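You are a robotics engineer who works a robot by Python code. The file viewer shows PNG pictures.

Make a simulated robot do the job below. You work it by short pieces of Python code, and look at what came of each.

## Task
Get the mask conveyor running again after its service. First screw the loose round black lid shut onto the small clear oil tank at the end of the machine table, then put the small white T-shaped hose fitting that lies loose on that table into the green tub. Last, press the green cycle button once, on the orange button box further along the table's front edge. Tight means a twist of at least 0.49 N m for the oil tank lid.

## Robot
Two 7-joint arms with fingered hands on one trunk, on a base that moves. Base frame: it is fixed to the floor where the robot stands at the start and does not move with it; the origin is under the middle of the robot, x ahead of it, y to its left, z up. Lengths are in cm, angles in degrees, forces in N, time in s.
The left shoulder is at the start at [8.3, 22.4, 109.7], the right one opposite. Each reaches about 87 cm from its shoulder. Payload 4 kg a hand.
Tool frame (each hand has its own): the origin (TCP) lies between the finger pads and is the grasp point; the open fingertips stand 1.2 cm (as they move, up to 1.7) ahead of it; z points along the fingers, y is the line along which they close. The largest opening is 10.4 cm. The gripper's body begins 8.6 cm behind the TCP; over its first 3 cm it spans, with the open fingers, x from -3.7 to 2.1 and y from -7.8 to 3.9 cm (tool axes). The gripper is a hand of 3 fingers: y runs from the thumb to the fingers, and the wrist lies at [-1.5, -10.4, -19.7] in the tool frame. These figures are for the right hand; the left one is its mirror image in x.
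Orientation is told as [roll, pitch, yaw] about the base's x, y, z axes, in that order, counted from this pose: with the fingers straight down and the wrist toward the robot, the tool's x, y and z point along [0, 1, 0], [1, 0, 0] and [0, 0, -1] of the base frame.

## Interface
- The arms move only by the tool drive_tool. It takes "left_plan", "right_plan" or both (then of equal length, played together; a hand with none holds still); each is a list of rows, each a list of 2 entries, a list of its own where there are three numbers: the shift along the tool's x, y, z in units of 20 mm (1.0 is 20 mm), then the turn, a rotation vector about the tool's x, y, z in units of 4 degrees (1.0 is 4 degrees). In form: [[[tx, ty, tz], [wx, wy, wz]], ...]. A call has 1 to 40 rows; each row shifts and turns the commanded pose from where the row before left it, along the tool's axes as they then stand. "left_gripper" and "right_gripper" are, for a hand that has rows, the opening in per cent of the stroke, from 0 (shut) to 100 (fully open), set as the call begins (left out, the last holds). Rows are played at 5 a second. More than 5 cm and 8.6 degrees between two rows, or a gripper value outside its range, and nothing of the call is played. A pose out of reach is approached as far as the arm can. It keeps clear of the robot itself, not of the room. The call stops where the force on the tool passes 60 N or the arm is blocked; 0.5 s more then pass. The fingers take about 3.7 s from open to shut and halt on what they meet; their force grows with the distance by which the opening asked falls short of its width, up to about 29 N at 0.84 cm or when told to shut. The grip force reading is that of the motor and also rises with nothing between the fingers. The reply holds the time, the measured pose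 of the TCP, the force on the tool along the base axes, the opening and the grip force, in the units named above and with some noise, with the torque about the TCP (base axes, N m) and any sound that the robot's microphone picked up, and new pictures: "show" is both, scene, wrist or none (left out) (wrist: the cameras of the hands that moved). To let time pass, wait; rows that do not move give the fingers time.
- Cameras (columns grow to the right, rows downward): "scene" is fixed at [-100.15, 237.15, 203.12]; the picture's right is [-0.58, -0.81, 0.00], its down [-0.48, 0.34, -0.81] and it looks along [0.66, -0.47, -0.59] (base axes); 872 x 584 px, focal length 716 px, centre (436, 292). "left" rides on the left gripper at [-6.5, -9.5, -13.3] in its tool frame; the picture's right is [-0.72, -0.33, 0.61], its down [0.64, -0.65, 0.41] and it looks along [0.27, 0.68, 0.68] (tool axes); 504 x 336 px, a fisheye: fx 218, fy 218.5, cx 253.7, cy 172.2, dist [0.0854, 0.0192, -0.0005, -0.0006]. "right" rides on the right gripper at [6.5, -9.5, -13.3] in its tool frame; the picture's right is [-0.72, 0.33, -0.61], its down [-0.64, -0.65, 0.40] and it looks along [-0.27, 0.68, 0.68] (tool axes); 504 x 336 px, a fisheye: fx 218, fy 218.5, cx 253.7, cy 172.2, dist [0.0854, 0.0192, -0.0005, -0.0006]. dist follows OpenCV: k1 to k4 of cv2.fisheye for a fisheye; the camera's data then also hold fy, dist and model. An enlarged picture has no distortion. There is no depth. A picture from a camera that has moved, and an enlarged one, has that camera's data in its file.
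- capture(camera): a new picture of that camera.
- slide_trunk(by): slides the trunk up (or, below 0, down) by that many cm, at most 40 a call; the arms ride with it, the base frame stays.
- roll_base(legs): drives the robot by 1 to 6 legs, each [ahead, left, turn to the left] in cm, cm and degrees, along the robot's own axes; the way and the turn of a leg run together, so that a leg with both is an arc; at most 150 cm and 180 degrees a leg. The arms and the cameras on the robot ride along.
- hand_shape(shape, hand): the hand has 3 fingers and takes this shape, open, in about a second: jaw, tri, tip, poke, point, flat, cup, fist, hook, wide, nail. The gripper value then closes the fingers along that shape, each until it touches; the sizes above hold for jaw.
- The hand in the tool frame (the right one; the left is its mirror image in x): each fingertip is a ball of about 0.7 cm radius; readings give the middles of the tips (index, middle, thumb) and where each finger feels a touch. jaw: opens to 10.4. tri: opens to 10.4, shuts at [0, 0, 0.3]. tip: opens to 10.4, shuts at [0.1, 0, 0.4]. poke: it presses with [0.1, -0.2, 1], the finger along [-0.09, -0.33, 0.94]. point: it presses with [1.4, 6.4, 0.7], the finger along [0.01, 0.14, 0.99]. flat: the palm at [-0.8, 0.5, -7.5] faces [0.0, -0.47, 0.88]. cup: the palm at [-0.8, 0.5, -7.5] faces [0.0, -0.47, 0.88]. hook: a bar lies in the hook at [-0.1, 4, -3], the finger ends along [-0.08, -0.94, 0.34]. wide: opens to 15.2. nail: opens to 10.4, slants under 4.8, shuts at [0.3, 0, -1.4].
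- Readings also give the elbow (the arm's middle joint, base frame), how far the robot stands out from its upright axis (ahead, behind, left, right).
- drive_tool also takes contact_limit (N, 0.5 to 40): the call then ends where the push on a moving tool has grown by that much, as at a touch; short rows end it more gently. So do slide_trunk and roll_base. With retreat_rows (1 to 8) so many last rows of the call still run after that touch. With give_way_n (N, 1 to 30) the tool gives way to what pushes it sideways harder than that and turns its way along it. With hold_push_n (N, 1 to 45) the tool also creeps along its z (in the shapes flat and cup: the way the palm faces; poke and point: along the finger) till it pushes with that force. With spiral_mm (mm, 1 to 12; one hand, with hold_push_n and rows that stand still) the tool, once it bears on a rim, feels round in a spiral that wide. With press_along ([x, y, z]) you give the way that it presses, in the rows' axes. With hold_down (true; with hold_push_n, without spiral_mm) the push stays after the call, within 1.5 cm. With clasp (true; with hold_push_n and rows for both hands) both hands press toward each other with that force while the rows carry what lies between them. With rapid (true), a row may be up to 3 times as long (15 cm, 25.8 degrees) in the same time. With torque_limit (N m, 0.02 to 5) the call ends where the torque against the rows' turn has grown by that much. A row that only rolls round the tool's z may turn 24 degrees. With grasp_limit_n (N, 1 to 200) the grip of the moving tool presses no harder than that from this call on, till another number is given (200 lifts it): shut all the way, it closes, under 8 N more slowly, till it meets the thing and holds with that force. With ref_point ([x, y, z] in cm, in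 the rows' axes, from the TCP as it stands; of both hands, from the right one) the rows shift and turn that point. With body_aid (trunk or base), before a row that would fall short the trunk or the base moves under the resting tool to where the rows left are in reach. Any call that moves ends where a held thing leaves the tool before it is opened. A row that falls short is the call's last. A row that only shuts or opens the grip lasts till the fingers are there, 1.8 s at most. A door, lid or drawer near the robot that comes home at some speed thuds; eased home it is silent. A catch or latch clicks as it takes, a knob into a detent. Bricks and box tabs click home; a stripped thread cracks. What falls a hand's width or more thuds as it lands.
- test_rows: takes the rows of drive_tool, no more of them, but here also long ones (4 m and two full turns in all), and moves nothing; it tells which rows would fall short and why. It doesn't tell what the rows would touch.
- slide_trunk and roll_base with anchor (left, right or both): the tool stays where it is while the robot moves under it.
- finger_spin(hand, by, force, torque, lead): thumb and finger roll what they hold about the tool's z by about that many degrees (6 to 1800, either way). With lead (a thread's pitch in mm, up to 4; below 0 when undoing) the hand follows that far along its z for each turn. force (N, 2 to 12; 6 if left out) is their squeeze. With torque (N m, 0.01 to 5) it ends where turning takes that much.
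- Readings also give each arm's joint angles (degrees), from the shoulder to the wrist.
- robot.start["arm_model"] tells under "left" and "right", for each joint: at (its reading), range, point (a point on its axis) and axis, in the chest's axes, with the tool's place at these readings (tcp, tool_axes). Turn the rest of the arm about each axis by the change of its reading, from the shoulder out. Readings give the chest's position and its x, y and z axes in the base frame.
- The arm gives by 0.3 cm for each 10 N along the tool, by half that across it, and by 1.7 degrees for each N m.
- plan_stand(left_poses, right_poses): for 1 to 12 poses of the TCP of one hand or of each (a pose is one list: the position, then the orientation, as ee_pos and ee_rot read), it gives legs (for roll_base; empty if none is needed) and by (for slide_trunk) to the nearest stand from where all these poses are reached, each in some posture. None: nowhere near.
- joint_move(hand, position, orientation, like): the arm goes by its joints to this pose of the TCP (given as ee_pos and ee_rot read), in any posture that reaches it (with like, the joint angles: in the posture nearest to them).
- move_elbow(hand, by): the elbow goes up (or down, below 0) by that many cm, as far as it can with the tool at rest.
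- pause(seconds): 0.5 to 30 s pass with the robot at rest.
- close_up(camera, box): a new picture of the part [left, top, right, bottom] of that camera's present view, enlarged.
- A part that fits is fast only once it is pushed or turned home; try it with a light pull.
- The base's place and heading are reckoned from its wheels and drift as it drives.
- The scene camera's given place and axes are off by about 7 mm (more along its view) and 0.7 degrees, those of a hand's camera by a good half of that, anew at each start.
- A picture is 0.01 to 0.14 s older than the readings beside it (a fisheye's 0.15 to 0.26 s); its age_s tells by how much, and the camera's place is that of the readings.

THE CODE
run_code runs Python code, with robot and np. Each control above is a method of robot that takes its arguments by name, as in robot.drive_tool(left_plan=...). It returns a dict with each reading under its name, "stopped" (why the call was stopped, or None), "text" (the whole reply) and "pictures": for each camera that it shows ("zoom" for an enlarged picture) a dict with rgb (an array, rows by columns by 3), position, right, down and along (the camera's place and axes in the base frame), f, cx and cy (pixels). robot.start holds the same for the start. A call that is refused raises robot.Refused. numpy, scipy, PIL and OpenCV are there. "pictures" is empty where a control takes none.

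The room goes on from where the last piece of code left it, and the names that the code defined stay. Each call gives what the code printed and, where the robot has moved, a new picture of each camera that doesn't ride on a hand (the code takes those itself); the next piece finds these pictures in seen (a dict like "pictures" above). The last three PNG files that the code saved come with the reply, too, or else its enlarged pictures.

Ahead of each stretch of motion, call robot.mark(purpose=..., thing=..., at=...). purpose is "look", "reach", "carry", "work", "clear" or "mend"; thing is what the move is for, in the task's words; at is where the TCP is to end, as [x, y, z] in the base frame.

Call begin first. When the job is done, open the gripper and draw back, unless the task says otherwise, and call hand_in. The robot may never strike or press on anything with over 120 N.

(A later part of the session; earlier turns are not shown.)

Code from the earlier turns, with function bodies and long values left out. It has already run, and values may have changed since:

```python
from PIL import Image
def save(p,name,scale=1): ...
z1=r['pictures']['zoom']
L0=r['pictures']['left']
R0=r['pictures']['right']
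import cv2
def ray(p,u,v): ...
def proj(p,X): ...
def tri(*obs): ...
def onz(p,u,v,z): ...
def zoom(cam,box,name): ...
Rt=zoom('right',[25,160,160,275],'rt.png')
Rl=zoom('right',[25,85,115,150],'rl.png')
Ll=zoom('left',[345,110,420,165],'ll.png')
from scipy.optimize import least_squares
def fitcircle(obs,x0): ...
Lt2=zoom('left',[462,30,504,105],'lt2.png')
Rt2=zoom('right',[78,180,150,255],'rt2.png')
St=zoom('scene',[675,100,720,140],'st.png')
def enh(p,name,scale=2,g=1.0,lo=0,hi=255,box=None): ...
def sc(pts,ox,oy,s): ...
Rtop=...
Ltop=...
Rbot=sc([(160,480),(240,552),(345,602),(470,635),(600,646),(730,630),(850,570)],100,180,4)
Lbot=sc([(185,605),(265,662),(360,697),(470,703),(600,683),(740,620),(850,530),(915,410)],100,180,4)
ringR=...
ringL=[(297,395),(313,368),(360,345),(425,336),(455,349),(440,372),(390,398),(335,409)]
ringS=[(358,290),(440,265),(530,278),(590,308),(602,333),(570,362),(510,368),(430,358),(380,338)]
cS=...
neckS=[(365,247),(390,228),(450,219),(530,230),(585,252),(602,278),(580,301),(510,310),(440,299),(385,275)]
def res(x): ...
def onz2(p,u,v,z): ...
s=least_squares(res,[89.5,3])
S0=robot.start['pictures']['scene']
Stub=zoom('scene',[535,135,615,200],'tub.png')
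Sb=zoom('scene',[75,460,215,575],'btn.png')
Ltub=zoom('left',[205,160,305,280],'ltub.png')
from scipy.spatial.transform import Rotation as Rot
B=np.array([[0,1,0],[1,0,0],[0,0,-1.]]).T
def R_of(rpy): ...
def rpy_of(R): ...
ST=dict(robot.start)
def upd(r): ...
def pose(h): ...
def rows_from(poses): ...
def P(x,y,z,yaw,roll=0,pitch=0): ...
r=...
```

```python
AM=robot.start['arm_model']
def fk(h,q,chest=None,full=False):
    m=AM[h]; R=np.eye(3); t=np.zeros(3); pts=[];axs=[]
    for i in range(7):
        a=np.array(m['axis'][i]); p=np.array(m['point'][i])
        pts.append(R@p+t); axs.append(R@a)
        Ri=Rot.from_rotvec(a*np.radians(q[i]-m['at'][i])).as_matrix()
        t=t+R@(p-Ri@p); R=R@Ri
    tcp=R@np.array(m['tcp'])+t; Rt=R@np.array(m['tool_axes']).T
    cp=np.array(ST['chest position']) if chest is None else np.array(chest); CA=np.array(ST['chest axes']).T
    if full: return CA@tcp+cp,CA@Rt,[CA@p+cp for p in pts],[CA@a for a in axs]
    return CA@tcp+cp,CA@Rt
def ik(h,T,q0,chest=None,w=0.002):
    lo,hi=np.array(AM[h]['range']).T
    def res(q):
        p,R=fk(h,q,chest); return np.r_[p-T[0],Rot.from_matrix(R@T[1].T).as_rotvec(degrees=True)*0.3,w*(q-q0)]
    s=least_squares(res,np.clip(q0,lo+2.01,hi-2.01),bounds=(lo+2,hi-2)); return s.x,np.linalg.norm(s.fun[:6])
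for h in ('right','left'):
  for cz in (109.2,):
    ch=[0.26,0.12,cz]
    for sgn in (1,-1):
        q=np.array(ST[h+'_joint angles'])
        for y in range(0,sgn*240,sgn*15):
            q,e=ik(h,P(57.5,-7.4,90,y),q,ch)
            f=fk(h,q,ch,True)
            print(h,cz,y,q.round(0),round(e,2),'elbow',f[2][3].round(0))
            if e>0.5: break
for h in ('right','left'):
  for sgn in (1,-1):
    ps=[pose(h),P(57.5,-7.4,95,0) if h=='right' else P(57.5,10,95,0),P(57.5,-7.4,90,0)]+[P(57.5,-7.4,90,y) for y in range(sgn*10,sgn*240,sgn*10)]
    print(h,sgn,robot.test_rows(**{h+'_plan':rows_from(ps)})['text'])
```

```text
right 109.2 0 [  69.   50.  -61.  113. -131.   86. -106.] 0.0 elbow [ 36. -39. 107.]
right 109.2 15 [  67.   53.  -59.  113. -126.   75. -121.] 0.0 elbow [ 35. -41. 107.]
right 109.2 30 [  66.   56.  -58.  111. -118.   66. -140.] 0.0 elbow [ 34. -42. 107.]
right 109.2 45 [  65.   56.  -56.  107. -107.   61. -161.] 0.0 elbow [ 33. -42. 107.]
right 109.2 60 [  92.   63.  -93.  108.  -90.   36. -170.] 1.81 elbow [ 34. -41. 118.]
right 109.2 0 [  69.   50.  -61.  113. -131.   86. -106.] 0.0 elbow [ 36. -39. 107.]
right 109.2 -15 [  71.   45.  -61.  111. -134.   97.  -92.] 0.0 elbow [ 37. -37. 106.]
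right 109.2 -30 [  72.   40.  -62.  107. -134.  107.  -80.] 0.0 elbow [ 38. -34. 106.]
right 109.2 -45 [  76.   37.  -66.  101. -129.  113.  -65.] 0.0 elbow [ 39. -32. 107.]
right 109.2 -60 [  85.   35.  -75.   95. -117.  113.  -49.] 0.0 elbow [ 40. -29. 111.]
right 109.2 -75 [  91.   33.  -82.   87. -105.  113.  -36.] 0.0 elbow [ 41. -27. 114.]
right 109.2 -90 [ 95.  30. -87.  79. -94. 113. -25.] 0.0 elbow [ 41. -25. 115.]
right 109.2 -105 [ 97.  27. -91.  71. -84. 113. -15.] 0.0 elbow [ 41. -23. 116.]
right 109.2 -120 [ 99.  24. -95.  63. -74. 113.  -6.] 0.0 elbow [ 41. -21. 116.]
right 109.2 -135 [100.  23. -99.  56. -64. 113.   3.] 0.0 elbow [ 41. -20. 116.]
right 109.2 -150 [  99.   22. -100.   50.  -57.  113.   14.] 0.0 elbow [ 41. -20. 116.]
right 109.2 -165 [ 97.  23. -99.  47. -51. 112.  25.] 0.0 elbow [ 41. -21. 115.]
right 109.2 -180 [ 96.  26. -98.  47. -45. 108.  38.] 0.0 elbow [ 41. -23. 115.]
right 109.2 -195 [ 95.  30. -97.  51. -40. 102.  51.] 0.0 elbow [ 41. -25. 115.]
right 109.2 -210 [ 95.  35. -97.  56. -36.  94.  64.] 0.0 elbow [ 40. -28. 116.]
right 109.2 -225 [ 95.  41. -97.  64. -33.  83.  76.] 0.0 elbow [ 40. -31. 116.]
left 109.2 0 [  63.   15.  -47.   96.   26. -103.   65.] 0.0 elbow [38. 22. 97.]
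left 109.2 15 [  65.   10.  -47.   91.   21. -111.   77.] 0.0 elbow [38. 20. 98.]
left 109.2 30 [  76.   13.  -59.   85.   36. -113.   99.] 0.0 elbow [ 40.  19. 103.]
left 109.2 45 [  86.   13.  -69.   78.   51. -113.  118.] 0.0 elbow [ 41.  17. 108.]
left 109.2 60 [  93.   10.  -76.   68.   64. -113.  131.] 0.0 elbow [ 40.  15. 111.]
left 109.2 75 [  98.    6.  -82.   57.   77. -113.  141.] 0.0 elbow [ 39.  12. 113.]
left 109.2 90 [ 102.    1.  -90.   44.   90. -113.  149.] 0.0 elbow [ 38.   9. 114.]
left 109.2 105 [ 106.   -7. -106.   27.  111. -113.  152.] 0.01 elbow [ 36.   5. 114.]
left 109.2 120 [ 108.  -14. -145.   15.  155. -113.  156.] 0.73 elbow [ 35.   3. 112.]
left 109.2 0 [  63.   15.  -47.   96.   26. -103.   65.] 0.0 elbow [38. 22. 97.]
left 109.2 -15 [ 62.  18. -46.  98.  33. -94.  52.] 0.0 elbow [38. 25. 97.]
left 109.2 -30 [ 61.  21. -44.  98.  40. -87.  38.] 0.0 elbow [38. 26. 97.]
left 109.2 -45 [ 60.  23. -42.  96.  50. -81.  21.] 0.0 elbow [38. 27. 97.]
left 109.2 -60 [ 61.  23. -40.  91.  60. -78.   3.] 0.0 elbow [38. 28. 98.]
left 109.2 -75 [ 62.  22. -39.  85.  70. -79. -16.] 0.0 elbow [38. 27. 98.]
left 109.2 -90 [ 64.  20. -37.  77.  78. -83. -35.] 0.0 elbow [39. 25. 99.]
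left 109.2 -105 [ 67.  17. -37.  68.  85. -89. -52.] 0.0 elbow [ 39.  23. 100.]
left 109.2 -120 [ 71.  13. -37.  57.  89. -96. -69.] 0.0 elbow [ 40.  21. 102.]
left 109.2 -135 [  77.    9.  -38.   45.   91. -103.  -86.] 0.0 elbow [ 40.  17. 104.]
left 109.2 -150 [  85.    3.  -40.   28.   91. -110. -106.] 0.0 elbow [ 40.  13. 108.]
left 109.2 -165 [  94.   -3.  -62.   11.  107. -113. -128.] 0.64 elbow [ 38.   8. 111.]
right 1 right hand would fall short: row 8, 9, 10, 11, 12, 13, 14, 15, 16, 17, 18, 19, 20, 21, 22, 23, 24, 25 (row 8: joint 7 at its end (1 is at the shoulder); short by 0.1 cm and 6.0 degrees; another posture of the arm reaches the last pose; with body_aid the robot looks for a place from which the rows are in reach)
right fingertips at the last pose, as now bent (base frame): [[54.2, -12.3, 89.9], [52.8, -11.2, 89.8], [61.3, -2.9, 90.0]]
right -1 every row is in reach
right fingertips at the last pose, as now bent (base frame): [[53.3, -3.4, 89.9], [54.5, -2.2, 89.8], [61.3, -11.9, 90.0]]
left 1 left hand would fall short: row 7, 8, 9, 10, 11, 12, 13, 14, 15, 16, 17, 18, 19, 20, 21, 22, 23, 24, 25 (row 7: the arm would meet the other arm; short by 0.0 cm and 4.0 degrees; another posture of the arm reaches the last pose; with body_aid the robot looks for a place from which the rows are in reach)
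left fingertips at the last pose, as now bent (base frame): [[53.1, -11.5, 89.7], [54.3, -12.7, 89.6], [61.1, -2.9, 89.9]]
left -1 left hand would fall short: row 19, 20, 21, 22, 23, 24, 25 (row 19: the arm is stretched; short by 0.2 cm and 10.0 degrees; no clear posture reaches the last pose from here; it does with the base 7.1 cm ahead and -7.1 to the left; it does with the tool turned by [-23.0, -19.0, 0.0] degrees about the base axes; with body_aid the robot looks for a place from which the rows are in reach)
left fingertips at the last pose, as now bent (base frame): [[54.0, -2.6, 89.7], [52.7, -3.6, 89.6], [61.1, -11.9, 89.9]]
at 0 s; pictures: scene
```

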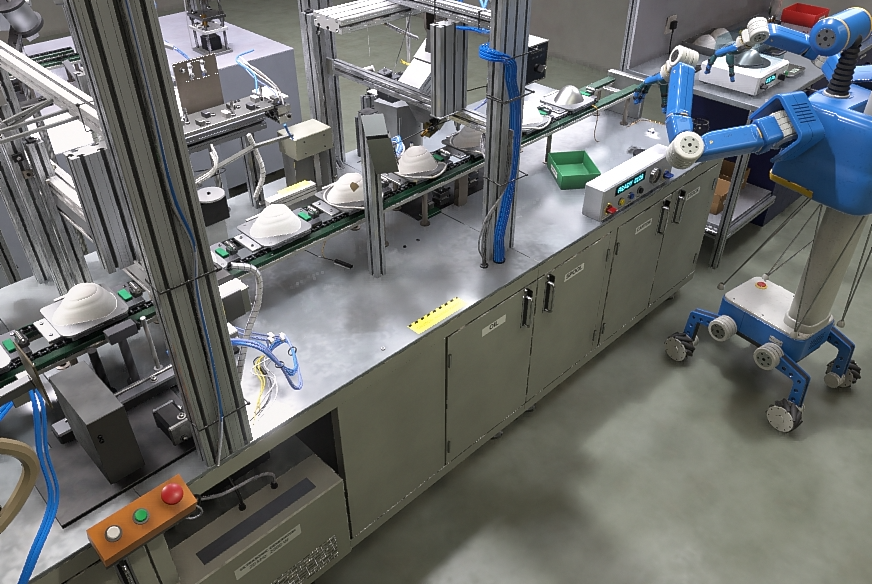

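```python
from scipy.special import comb
def bez(ctrl,s):
    n=len(ctrl)-1; return sum(comb(n,i)*s**i*(1-s)**(n-i)*np.array(c,float) for i,c in enumerate(ctrl))
def path(T0,T1,via=(),step=3.5,astep=6.5,n=None,ease=True,rot_end=1.0):
    ctrl=[T0[0]]+[np.array(v,float) for v in via]+[T1[0]]
    ss=np.linspace(0,1,201); pts=np.array([bez(ctrl,s) for s in ss]); L=np.r_[0,np.cumsum(np.linalg.norm(np.diff(pts,axis=0),axis=1))]
    rv=Rot.from_matrix(T1[1]@T0[1].T).as_rotvec(); ang=np.degrees(np.linalg.norm(rv))/rot_end
    if n is None:
        n=max(1,int(np.ceil(max(L[-1]/step,ang/astep))))
        if ease: n+=2
    w=np.ones(n)
    if ease and n>=4: w[0]=w[-1]=0.35; w[1]=w[-2]=0.7
    f=np.r_[0,np.cumsum(w)]/w.sum()
    out=[]
    for x in f:
        s=np.interp(x*L[-1],L,ss) if L[-1]>1e-6 else x
        out.append((bez(ctrl,s),Rot.from_rotvec(rv*min(1,x/rot_end)).as_matrix()@T0[1]))
    return out
def brief(r,h='right'):
    print('t',r.get('time_s'),'stopped:',r.get('stopped'))
    for k in ('ee_pos','ee_rot','ft_force','moment','width','finger_force','fingertips','joint angles'): print('  ',k,r.get(h+'_'+k))
    known=set(robot.start.keys())
    for k in r:
        if k not in known: print('  *',k,r[k])
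for y0 in (30,40,45):
    ps=[pose('right'),P(66.2,14.25,88,y0),P(66.2,14.25,77.7,y0),P(66.2,14.25,95,y0),P(57.5,-7.4,95,y0),P(57.5,-7.4,90,y0)]+[P(57.5,-7.4,90,y) for y in range(y0-15,-400,-15)]
    r=robot.test_rows(right_plan=rows_from(ps))
    print(y0,r['text'])
q=np.array(ST['right_joint angles'])
for T in path(pose('right'),P(66.2,14.25,78,40),via=[[66.2,12,102]]):
    q,e=ik('right',T,q); f=fk('right',q,None,True); print(T[0].round(1),q.round(0),round(e,2),f[2][3].round(0),f[2][5].round(0))
```

```text
30 right hand would fall short: row 29, 30, 31, 32, 33 (row 29: joint 3, 7 at its end (1 is at the shoulder); short by 0.2 cm and 8.0 degrees; another posture of the arm reaches the last pose; with body_aid the robot looks for a place from which the rows are in reach)
right fingertips at the last pose, as now bent (base frame): [[62.8, -9.8, 89.9], [62.0, -11.3, 89.8], [52.4, -4.5, 90.0]]
40 right hand would fall short: row 30, 31, 32, 33, 34 (row 30: joint 3 at its end (1 is at the shoulder); short by 0.0 cm and 15.0 degrees; another posture of the arm reaches the last pose; with body_aid the robot looks for a place from which the rows are in reach)
right fingertips at the last pose, as now bent (base frame): [[62.6, -10.3, 89.9], [61.7, -11.7, 89.8], [52.6, -4.0, 90.0]]
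45 right hand would fall short: row 30, 31, 32, 33, 34 (row 30: joint 3, 7 at its end (1 is at the shoulder); short by 0.2 cm and 8.0 degrees; another posture of the arm reaches the last pose; with body_aid the robot looks for a place from which the rows are in reach)
right fingertips at the last pose, as now bent (base frame): [[62.8, -9.8, 89.9], [62.0, -11.3, 89.8], [52.4, -4.5, 90.0]]
[ 58.9 -16.3 104.6] [  77.   64.  -49.  109. -112.   89. -121.] 0.0 [ 32. -44. 114.] [ 48. -18. 124.]
[ 59.2 -15.1 104.5] [  78.   62.  -50.  109. -112.   89. -121.] 0.0 [ 33. -43. 114.] [ 49. -17. 124.]
[ 59.8 -12.8 104.2] [  79.   59.  -51.  107. -113.   89. -122.] 0.0 [ 34. -41. 114.] [ 49. -15. 124.]
[ 60.6  -9.5 103.6] [  81.   54.  -52.  104. -114.   88. -123.] 0.0 [ 36. -39. 114.] [ 50. -12. 123.]
[ 61.5  -6.2 102.8] [  82.   49.  -54.  100. -116.   86. -124.] 0.0 [ 37. -37. 113.] [ 51.  -9. 122.]
[ 62.3  -3.  101.7] [  83.   44.  -56.   97. -117.   84. -126.] 0.0 [ 39. -34. 113.] [ 52.  -7. 121.]
[6.300e+01 1.000e-01 1.003e+02] [  83.   40.  -57.   93. -118.   82. -128.] 0.0 [ 40. -32. 112.] [ 53.  -4. 120.]
[63.8  3.  98.6] [  83.   35.  -59.   88. -119.   79. -130.] 0.0 [ 40. -30. 111.] [ 54.  -2. 118.]
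[64.4  5.7 96.5] [  83.   31.  -60.   84. -120.   75. -133.] 0.0 [ 41. -28. 110.] [ 55.   0. 116.]
[65.   8.1 94. ] [  82.   27.  -62.   80. -121.   72. -136.] 0.0 [ 41. -26. 109.] [ 56.   2. 114.]
[65.4 10.1 91.3] [  81.   24.  -63.   75. -122.   68. -139.] 0.0 [ 41. -24. 108.] [ 57.   4. 111.]
[65.8 11.7 88.2] [  80.   20.  -65.   71. -123.   63. -142.] 0.0 [ 41. -22. 106.] [ 58.   5. 108.]
[66.  12.9 85. ] [  78.   17.  -66.   66. -123.   59. -147.] 0.0 [ 41. -21. 105.] [ 58.   6. 105.]
[66.2 13.7 81.6] [  76.   15.  -67.   62. -122.   55. -151.] 0.0 [ 40. -20. 103.] [ 59.   6. 101.]
[66.2 14.1 79.2] [  74.   13.  -68.   59. -122.   52. -155.] 0.0 [ 40. -19. 102.] [59.  6. 99.]
[66.2 14.2 78. ] [  73.   12.  -68.   57. -121.   50. -157.] 0.0 [ 40. -19. 101.] [59.  6. 98.]
at 0 s; pictures: scene
```

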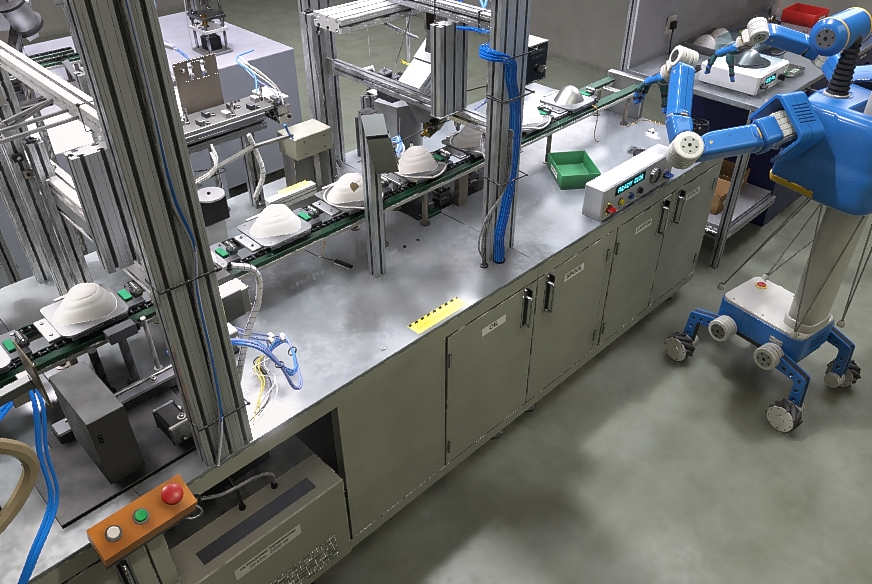

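```python
np.set_printoptions(suppress=True,precision=3)
robot.mark(purpose='reach',thing='black oil tank lid',at=[66.2,14.3,78.0])
ps=path(pose('right'),P(66.1,14.35,83,40),via=[[66,13,101]])
r=upd(robot.drive_tool(right_plan=rows_from(ps),right_gripper=84,show='wrist')); brief(r); print(r['right_elbow'],r['chest position'])
R1=robot.capture(camera='right')['pictures']['right']; save(R1,'r1.png',2); T1=pose('right')
L1=robot.capture(camera='left')['pictures']['left']; save(L1,'l1.png',2)
def zoom_at(cam,pic,X,half,name):
    u,v=proj(pic,X)[0]; H,W=pic['rgb'].shape[:2]
    return zoom(cam,[int(max(0,u-half)),int(max(0,v-half)),int(min(W,u+half)),int(min(H,v+half))],name)
Rl1=zoom_at('right',R1,[66.2,14.25,77.8],55,'rl1.png'); save(Rl1,'rl1.png',2)
```

```text
t 4.1 stopped: None
   ee_pos [65.94, 14.17, 83.1]
   ee_rot [0.0, 0.4, 39.9]
   ft_force [0.0, -0.7, 0.6]
   moment [0.02, -0.01, 0.02]
   width 8.68
   finger_force 0.0
   fingertips [[0.66, 5.09, 0.39], [-1.04, 5.16, 0.41], [-0.02, -5.12, 0.33]]
   joint angles [77.5, 15.5, -66.8, 63.2, -118.7, 55.4, -154.7]
  * right joints allow a turn about the tool's z of [70.0, -10.0]
[40.27, -20.27, 103.8] [0.33, 0.24, 109.13]
rl1.png (504, 504, 3) 897.0
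at 4 s; pictures: scene, r1.png, l1.png, rl1.png
```

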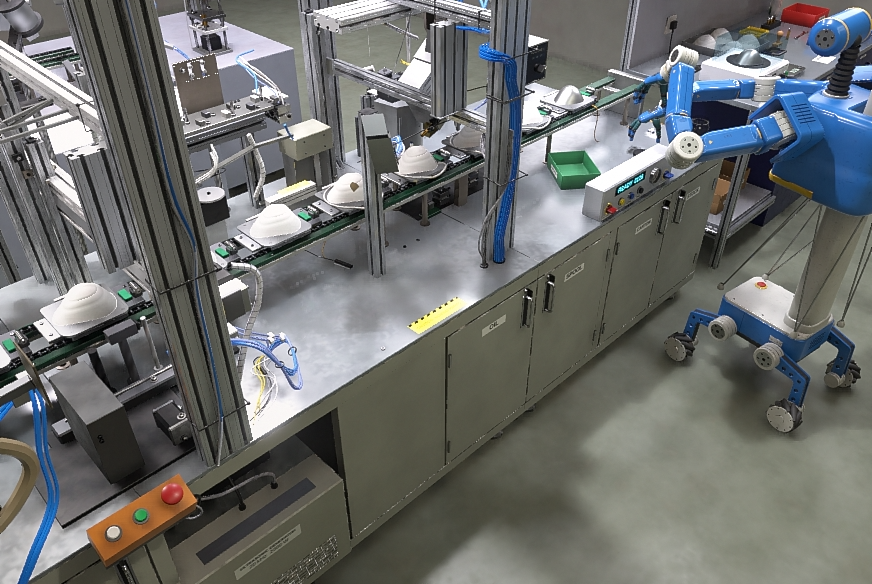

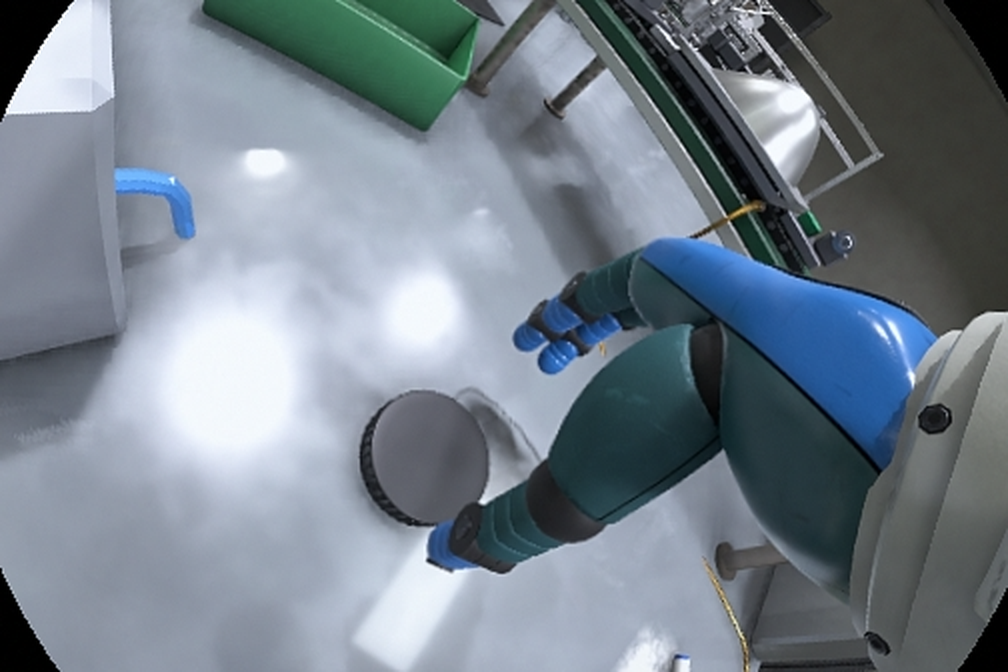

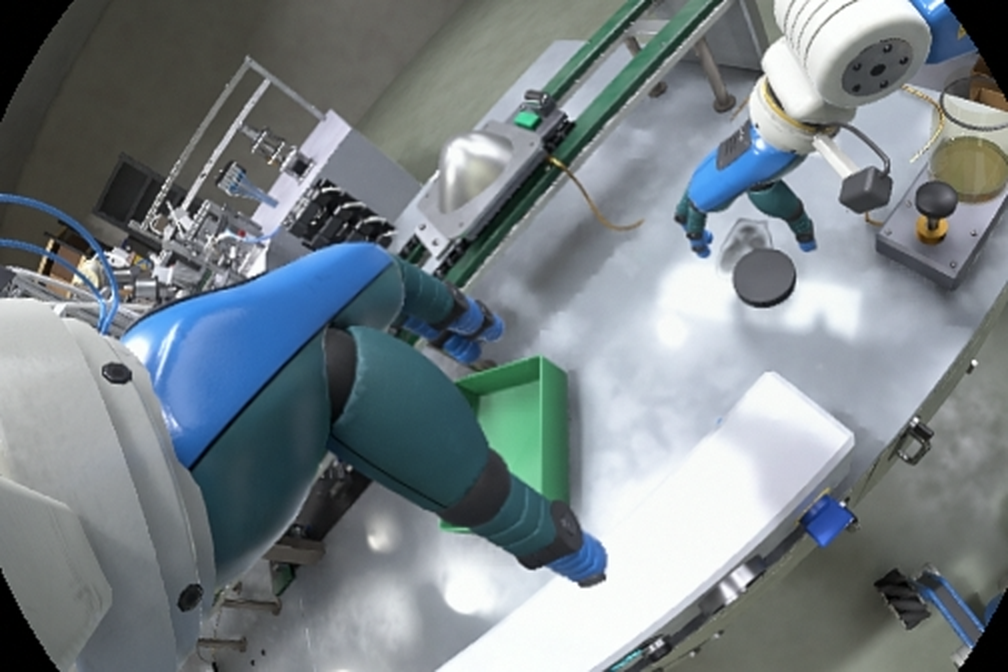

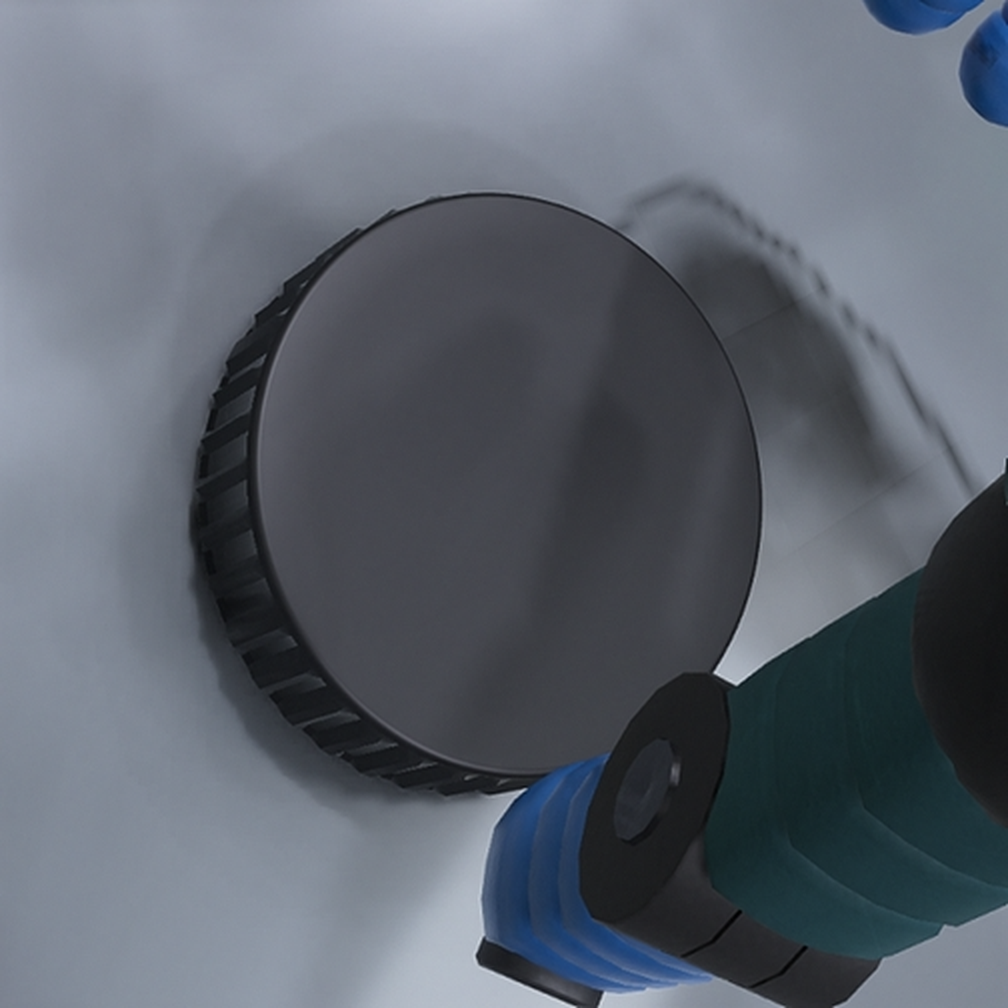

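```python
top1=sc([(490,193),(580,211),(660,265),(725,360),(762,490),(745,610),(520,777),(430,755),(340,690),(275,590),(251,470),(272,350),(330,260),(400,211)],0,0,2)
bot1=sc([(197,480),(203,560),(235,650),(295,725),(360,772),(445,795),(212,400)],0,0,2)
print('R0+R1',fitcircle([(Rl,Rtop),(Rl1,top1)],[66,14,78,3.3]))
print('L+R1',fitcircle([(Ll,Ltop),(Rl1,top1)],[66,14,78,3.3]))
print('all',fitcircle([(Rl,Rtop),(Ll,Ltop),(Rl1,top1)],[66,14,78,3.3]))
print('bot',fitcircle([(Rl,Rbot),(Ll,Lbot),(Rl1,bot1)],[66,14,78,3.3]))
def circ_z(p,pts,z):
    Q=np.array([onz2(p,u,v,z)[:2] for u,v in pts]); s=least_squares(lambda x:np.hypot(*(Q-x[:2]).T)-x[2],[*Q.mean(0),3]); return s.x.round(2),np.abs(s.fun).max().round(2)
for z in (77.5,77.8,78.1): print(z,circ_z(Rl1,top1,z),circ_z(Rl,Rtop,z),circ_z(Ll,Ltop,z))
def tipsW(h):
    p,R=pose(h); return np.array([p+R@np.array(t) for t in ST[h+'_fingertips']])
def overlay(p,name,pts=(),circles=(),scale=2,balls=()):
    im=cv2.resize(p['rgb'],None,fx=scale,fy=scale,interpolation=cv2.INTER_CUBIC).copy()
    f=lambda uv:(int(round((uv[0]+.5)*scale-.5)),int(round((uv[1]+.5)*scale-.5)))
    for X in pts: cv2.drawMarker(im,f(proj(p,X)[0]),(255,0,0),cv2.MARKER_CROSS,12,1)
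    for (x,y,z,rr) in circles:
        for a in np.linspace(0,2*np.pi,60): cv2.circle(im,f(proj(p,[x+rr*np.cos(a),y+rr*np.sin(a),z])[0]),1,(255,60,0),-1)
    for X in balls:
        d=X-np.array(p['position']); d/=np.linalg.norm(d); a=np.cross(d,[0,0,1]); a/=np.linalg.norm(a); b=np.cross(d,a)
        for t in np.linspace(0,2*np.pi,30): cv2.circle(im,f(proj(p,X+0.7*(a*np.cos(t)+b*np.sin(t)))[0]),1,(255,255,0),-1)
    Image.fromarray(im).save(name)
tw=tipsW('right'); print(tw)
Lh=zoom_at('left',L1,[66,14.2,82],42,'lh.png'); overlay(Lh,'lh.png',balls=tw)
Rh=zoom_at('right',R1,T1[0],85,'rh.png'); overlay(Rh,'rh.png',balls=tw)
```

```text
R0+R1 (array([66.17, 14.34, 77.64,  3.39]), array([-0.  ,  0.05,  0.07,  0.06,  0.05,  0.03, -0.01,  0.02,  0.04,
        0.03,  0.01, -0.01, -0.06, -0.04, -0.03, -0.02, -0.05, -0.11,
       -0.03, -0.01,  0.02,  0.01, -0.  ,  0.01,  0.  , -0.01, -0.01,
       -0.01]))
L+R1 (array([66.07, 14.31, 77.89,  3.32]), array([ 0.01, -0.  ,  0.07,  0.08,  0.05,  0.05,  0.  , -0.08, -0.11,
       -0.13, -0.13, -0.07,  0.04,  0.08,  0.  , -0.01, -0.06, -0.14,
       -0.07, -0.04,  0.04,  0.05,  0.06,  0.08,  0.08,  0.07,  0.05,
        0.04]))
all (array([66.15, 14.29, 77.77,  3.36]), array([ 0.02,  0.06,  0.06,  0.05,  0.03,  0.02, -0.01,  0.04,  0.08,
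        0.07,  0.06,  0.05, -0.01, -0.01, -0.03, -0.04,  0.05,  0.06,
        0.03,  0.03, -0.01, -0.09, -0.13, -0.15, -0.16, -0.11,  0.  ,
        0.03,  0.02, -0.  , -0.06, -0.15, -0.09, -0.08,  0.01,  0.01,
        0.03,  0.06,  0.07,  0.07,  0.06,  0.05]))
bot (array([66.1 , 14.23, 76.51,  3.4 ]), array([-0.01,  0.02,  0.01,  0.01,  0.04,  0.05, -0.  ,  0.  , -0.02,
       -0.01, -0.05, -0.07, -0.12, -0.12, -0.12,  0.11,  0.09,  0.07,
        0.02,  0.01, -0.03,  0.12]))
77.5 (array([66.23, 14.34,  3.39]), np.float64(0.06)) (array([66.26, 14.44,  3.41]), np.float64(0.05)) (array([66.39, 14.19,  3.34]), np.float64(0.08))
77.8 (array([66.05, 14.32,  3.34]), np.float64(0.06)) (array([66.14, 14.26,  3.39]), np.float64(0.05)) (array([66.22, 14.28,  3.32]), np.float64(0.08))
78.1 (array([65.86, 14.3 ,  3.28]), np.float64(0.06)) (array([66.01, 14.08,  3.36]), np.float64(0.05)) (array([66.04, 14.37,  3.3 ]), np.float64(0.08))
[[69.419 17.939 82.674]
 [70.563 16.68  82.654]
 [62.023 10.869 82.806]]
lh.png (504, 504, 3) 935.4
rh.png (504, 504, 3) 568.7
at 4 s; pictures: lh.png, rh.png
```

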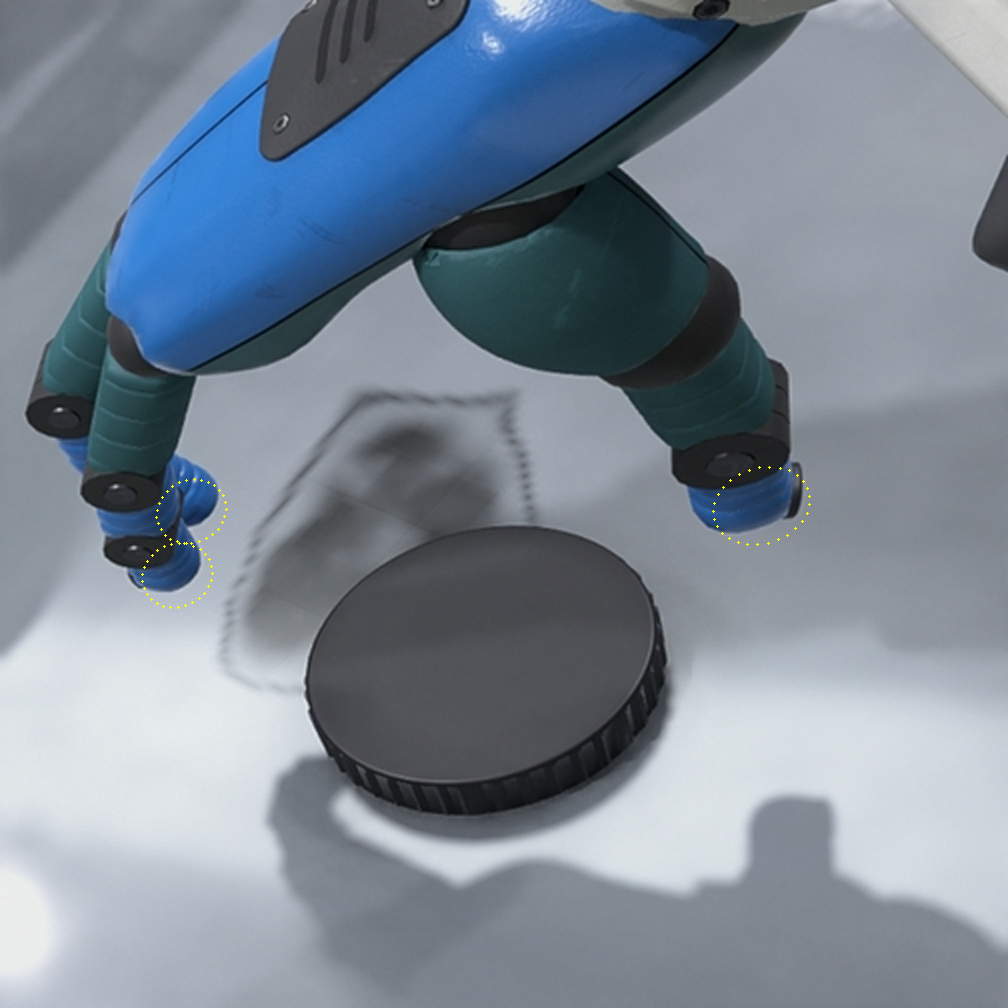

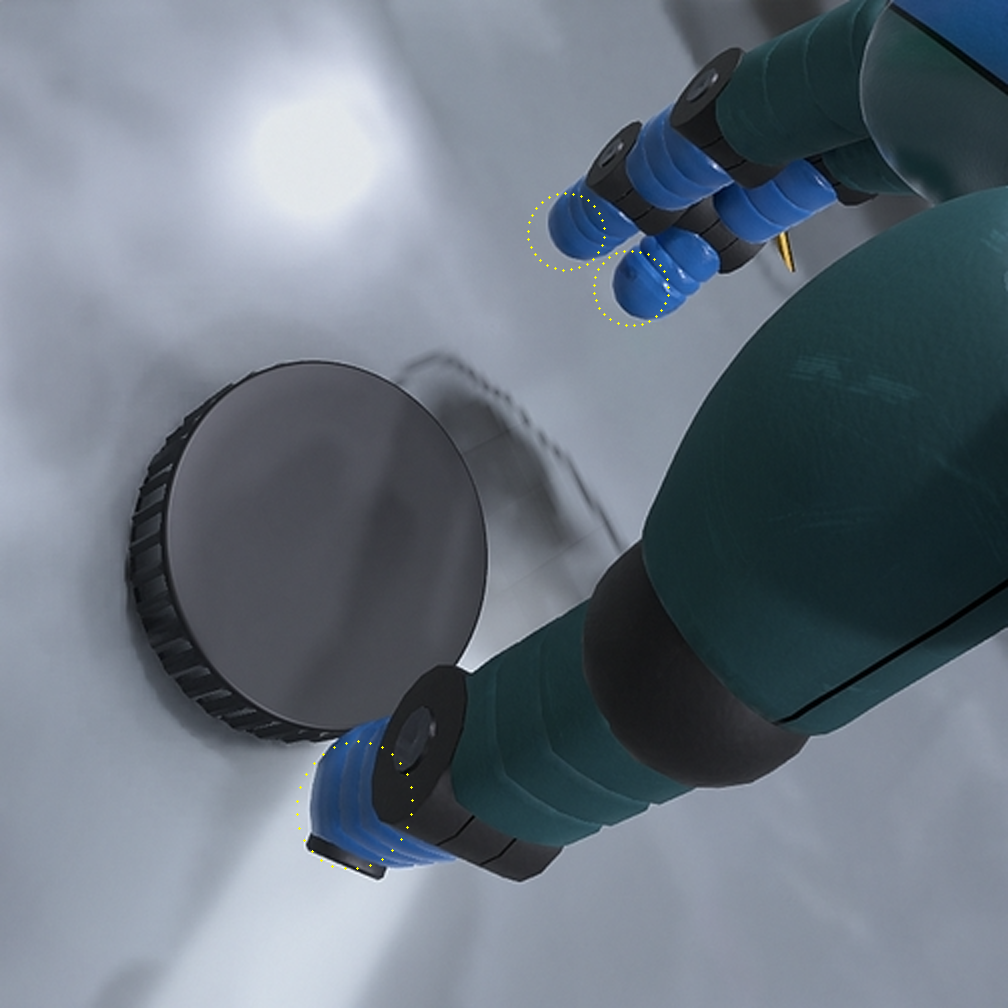

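```python
ps=path(pose('right'),P(66.08,14.36,77.4,40),step=1.2)
r=upd(robot.drive_tool(right_plan=rows_from(ps),contact_limit=4)); brief(r)
R2=robot.capture(camera='right')['pictures']['right']
tw=tipsW('right'); print(tw)
Lh=zoom_at('left',L1,[66,14.2,78],32,'lh.png'); overlay(Lh,'lh.png',balls=tw)
Rh=zoom_at('right',R2,pose('right')[0],85,'rh.png'); overlay(Rh,'rh.png',balls=tw)
```

```text
t 6.8 stopped: None
   ee_pos [66.17, 14.5, 77.5]
   ee_rot [0.1, -0.1, 39.9]
   ft_force [-0.2, 0.0, 0.2]
   moment [0.03, 0.03, 0.01]
   width 8.68
   finger_force 0.0
   fingertips [[0.66, 5.09, 0.39], [-1.04, 5.16, 0.41], [-0.02, -5.12, 0.33]]
   joint angles [72.8, 11.5, -67.7, 57.2, -122.1, 50.0, -157.0]
  * right joints allow a turn about the tool's z of [70.0, -10.0]
[[69.652 18.272 77.12 ]
 [70.796 17.013 77.097]
 [62.255 11.201 77.161]]
lh.png (504, 504, 3) 1241.9
rh.png (504, 504, 3) 569.4
at 7 s; pictures: scene, lh.png, rh.png
```

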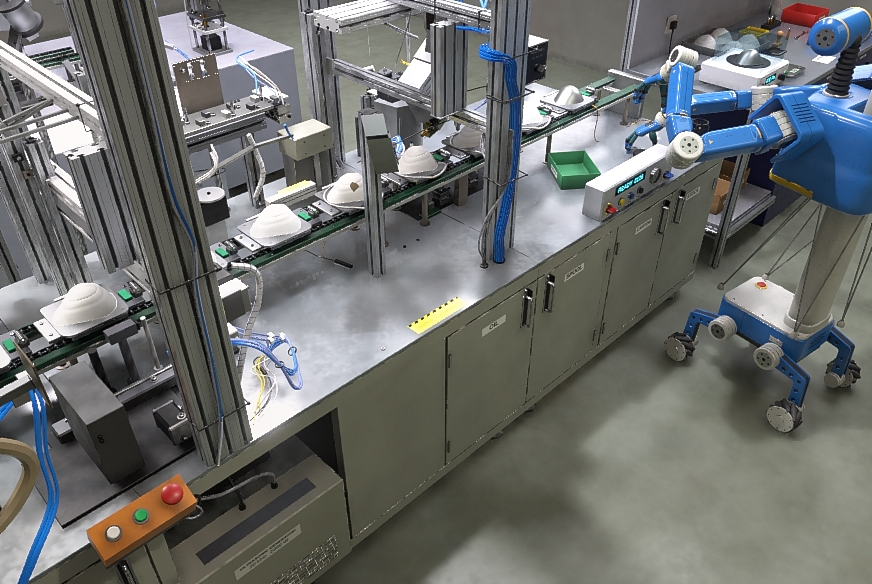

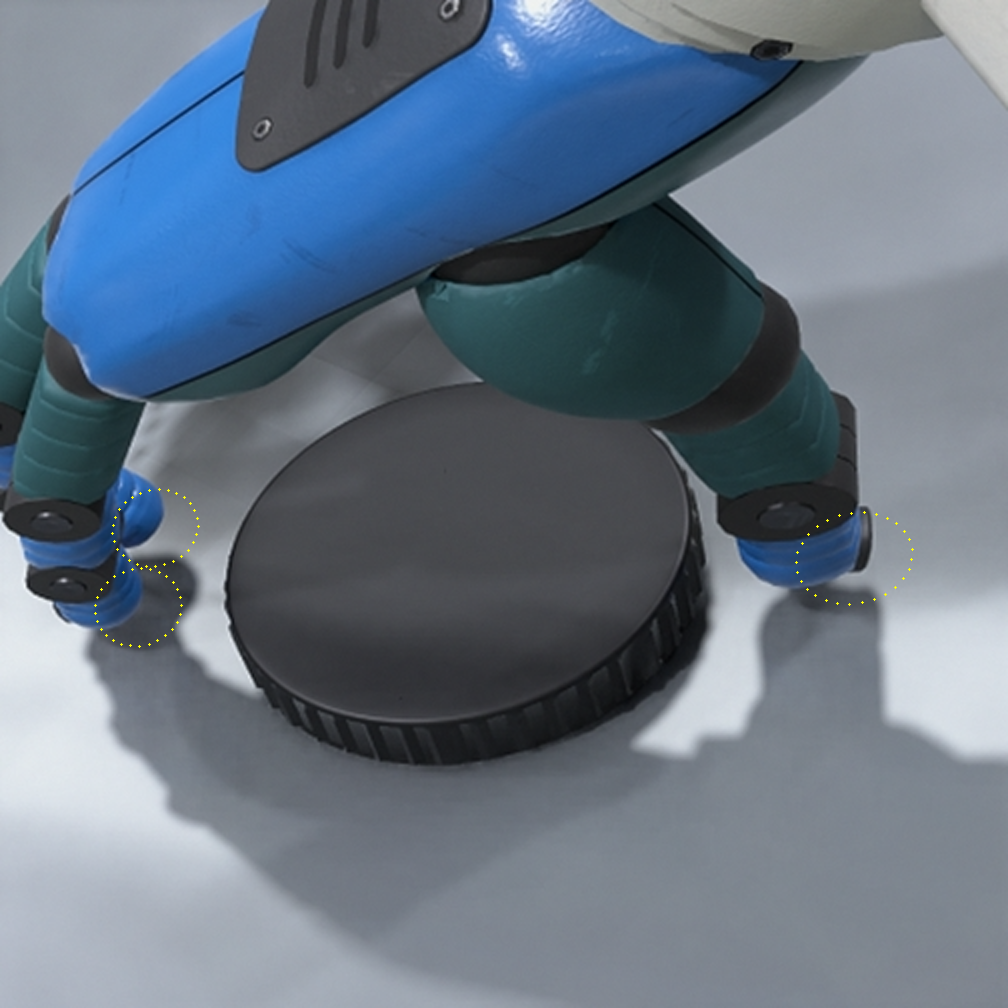

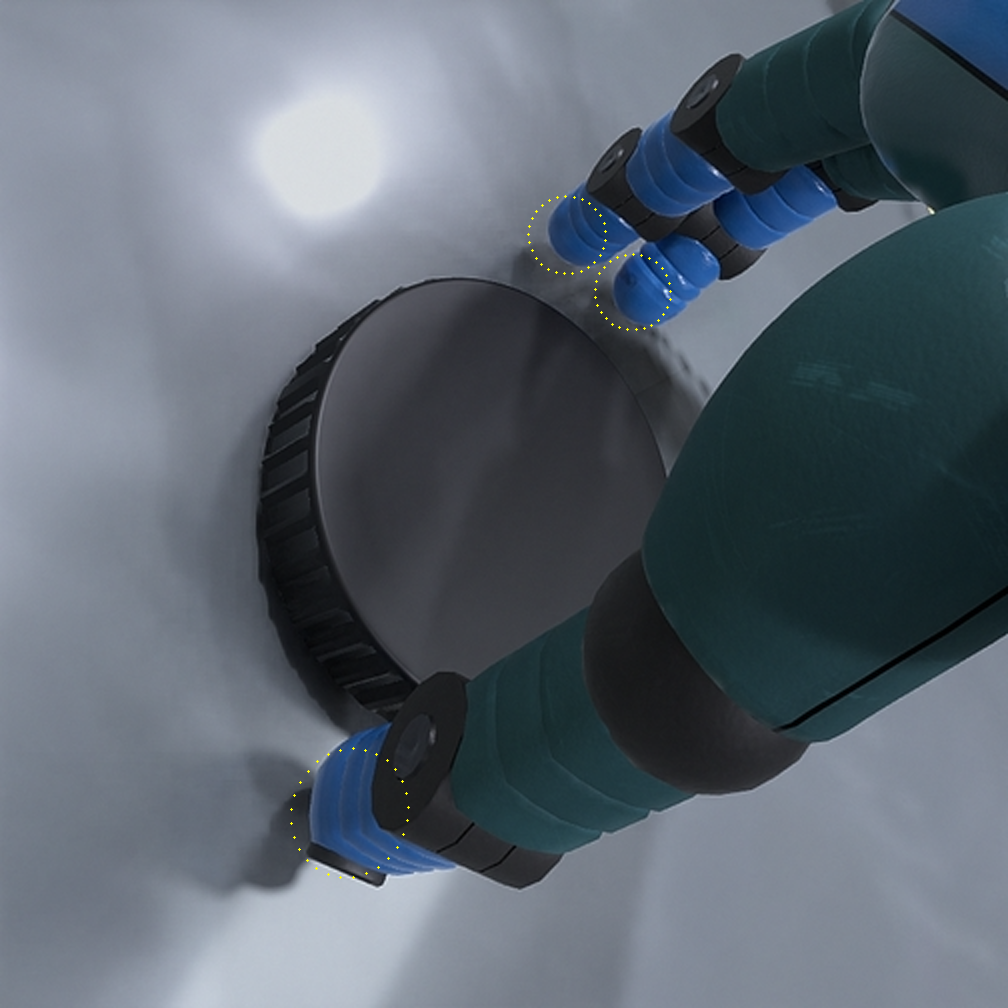

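```python
Z=[[0,0,0],[0,0,0]]
r=upd(robot.drive_tool(right_plan=[[[0,-0.08,0.12],[0,0,0]]]+[Z]*6,right_gripper=0)); brief(r)
R2=robot.capture(camera='right')['pictures']['right']
tw=tipsW('right'); print(tw)
Lh=zoom_at('left',L1,[66,14.2,78],32,'lh.png'); overlay(Lh,'lh.png',balls=tw)
Rh=zoom_at('right',R2,pose('right')[0],85,'rh.png'); overlay(Rh,'rh.png',balls=tw); Rg=Rh; Tg=pose('right'); Lg=Lh
```

```text
t 8.6 stopped: None
   ee_pos [66.19, 14.36, 77.24]
   ee_rot [0.1, -0.1, 39.9]
   ft_force [-0.7, -0.2, 0.8]
   moment [-0.01, 0.0, 0.01]
   width 5.61
   finger_force 29.6
   fingertips [[0.57, 3.73, 0.38], [-1.14, 3.57, 0.43], [-0.08, -3.79, 0.36]]
   joint angles [72.5, 11.7, -67.9, 57.6, -122.3, 49.8, -156.8]
  * left_mean force [-0.01, 0.26, 0.01]
  * right_mean force [0.1, -0.28, 0.25]
  * right_touch [[0.62, 3.4, 0.4], [-0.88, 3.17, 0.47], [-0.1, -3.37, 0.32]]
  * right joints allow a turn about the tool's z of [70.0, -10.0]
[[68.686 17.191 76.868]
 [69.66  15.776 76.814]
 [63.334 11.868 76.873]]
lh.png (504, 504, 3) 1241.9
rh.png (504, 504, 3) 568.0
at 9 s; pictures: scene, lh.png, rh.png
```

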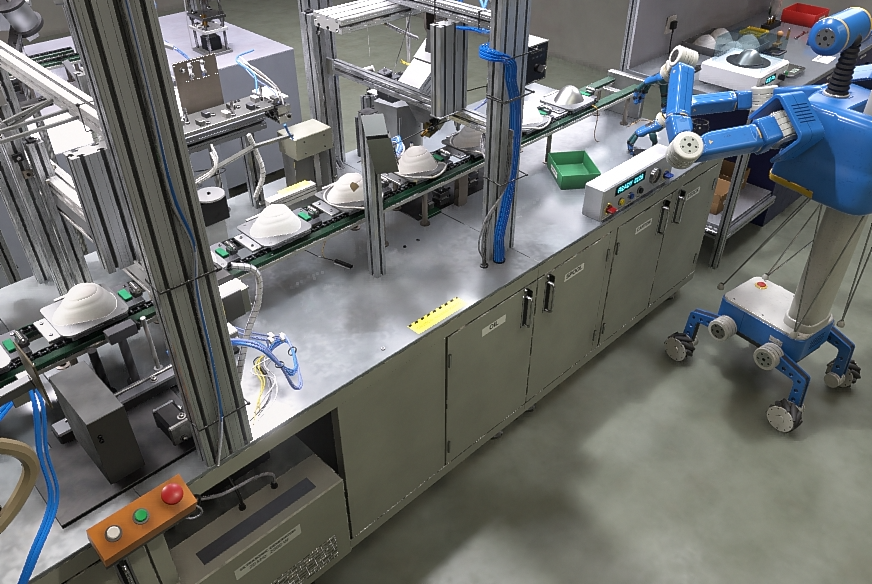

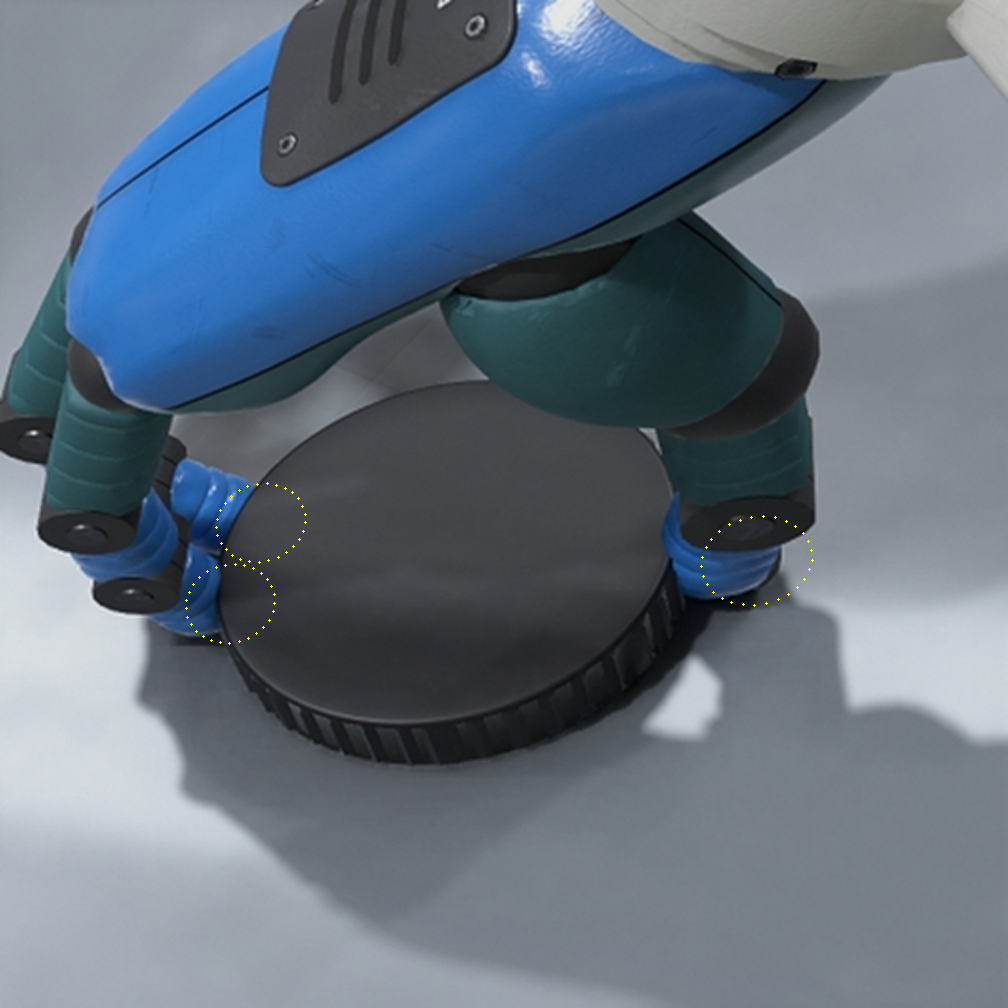

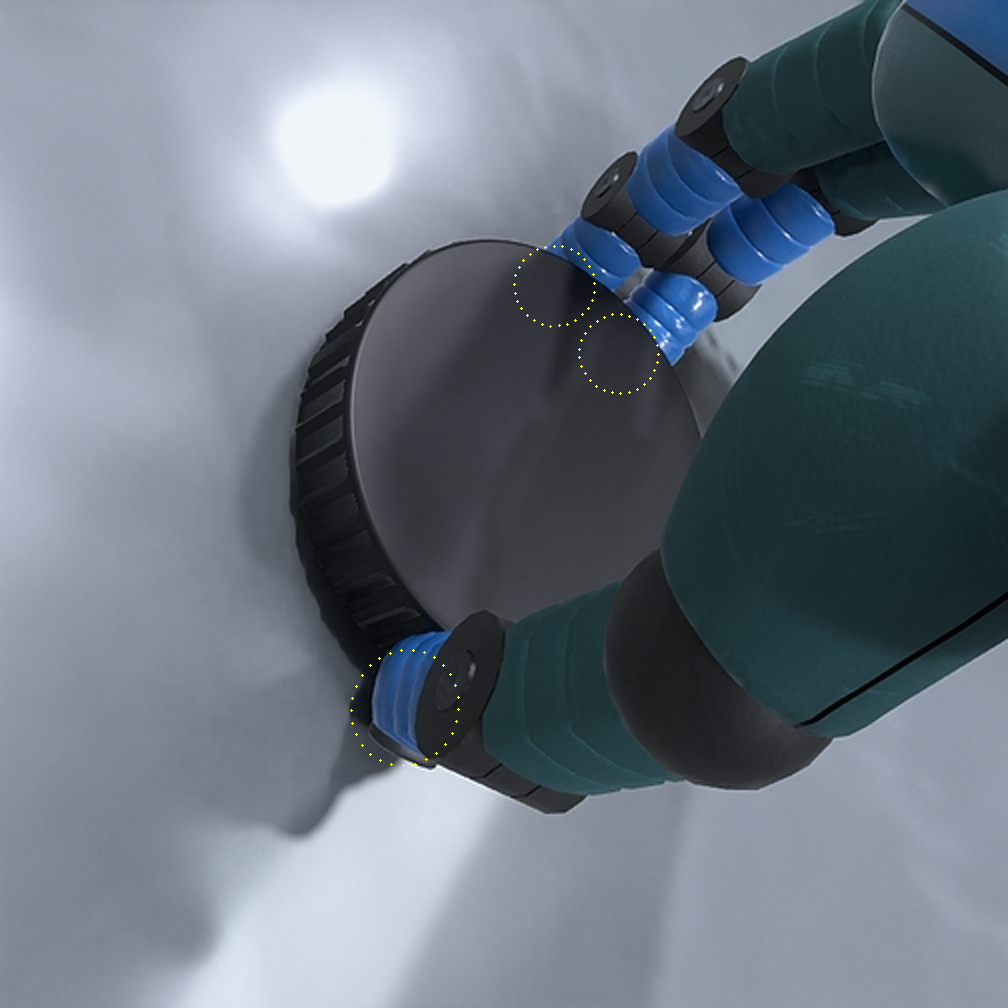

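```python
robot.mark(purpose='carry',thing='black oil tank lid',at=[57.6,-7.5,90.5])
ps=path(pose('right'),P(57.62,-7.55,93.0,40),via=[[66.2,14.3,94],[62,5,99],[57.6,-7.5,98]],step=3.2)
print([p[0].round(1).tolist() for p in ps])
print(robot.test_rows(right_plan=rows_from(ps))['text'])
r=upd(robot.drive_tool(right_plan=rows_from(ps)+[Z]*2)); brief(r)
R3=robot.capture(camera='right')['pictures']['right']; T3=pose('right')
Rh3=zoom_at('right',R3,[57.5,-7.4,89.5],80,'rh.png'); save(Rh3,'rh.png',2)
L3=robot.capture(camera='left')['pictures']['left']; enh(L3,'lh.png',8,box=[400,0,504,110])
St3=zoom('scene',[675,95,720,135],'st.png'); enh(St3,'st.png',1,0.6,0,160)
```

```text
[[66.2, 14.4, 77.2], [66.2, 14.3, 78.3], [66.1, 14.2, 80.5], [65.9, 13.8, 83.5], [65.6, 12.9, 86.5], [65.1, 11.7, 89.2], [64.3, 9.9, 91.7], [63.5, 7.8, 93.7], [62.5, 5.3, 95.2], [61.4, 2.6, 96.2], [60.3, -0.3, 96.6], [59.2, -3.1, 96.5], [58.2, -5.9, 95.5], [57.7, -7.3, 94.0], [57.6, -7.6, 93.0]]
every row is in reach
right fingertips at the last pose, as now bent (base frame): [[60.0, -4.7, 92.6], [61.0, -6.0, 92.6], [54.7, -10.0, 92.6]]
t 11.9 stopped: None
   ee_pos [57.56, -7.52, 93.1]
   ee_rot [0.0, -0.2, 40.4]
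   ft_force [-0.1, 0.7, -0.2]
   moment [0.0, -0.03, -0.01]
   width 5.45
   finger_force 29.1
   fingertips [[0.57, 3.73, 0.38], [-1.09, 3.53, 0.38], [-0.08, -3.79, 0.36]]
   joint angles [67.1, 57.4, -54.2, 109.3, -107.9, 65.0, -154.5]
  * left_mean force [0.1, -0.08, -0.46]
  * right_mean force [0.24, -0.34, -0.1]
  * right_touch [[0.63, 3.33, 0.42], [-0.88, 3.16, 0.42], [-0.02, -3.43, 0.36]]
  * right joints allow a turn about the tool's z of [360.0, -10.0]
rh.png (504, 504, 3) 595.7
st.png (584, 872, 3) 10450.4
at 12 s; pictures: scene, rh.png, lh.png, st.png
```

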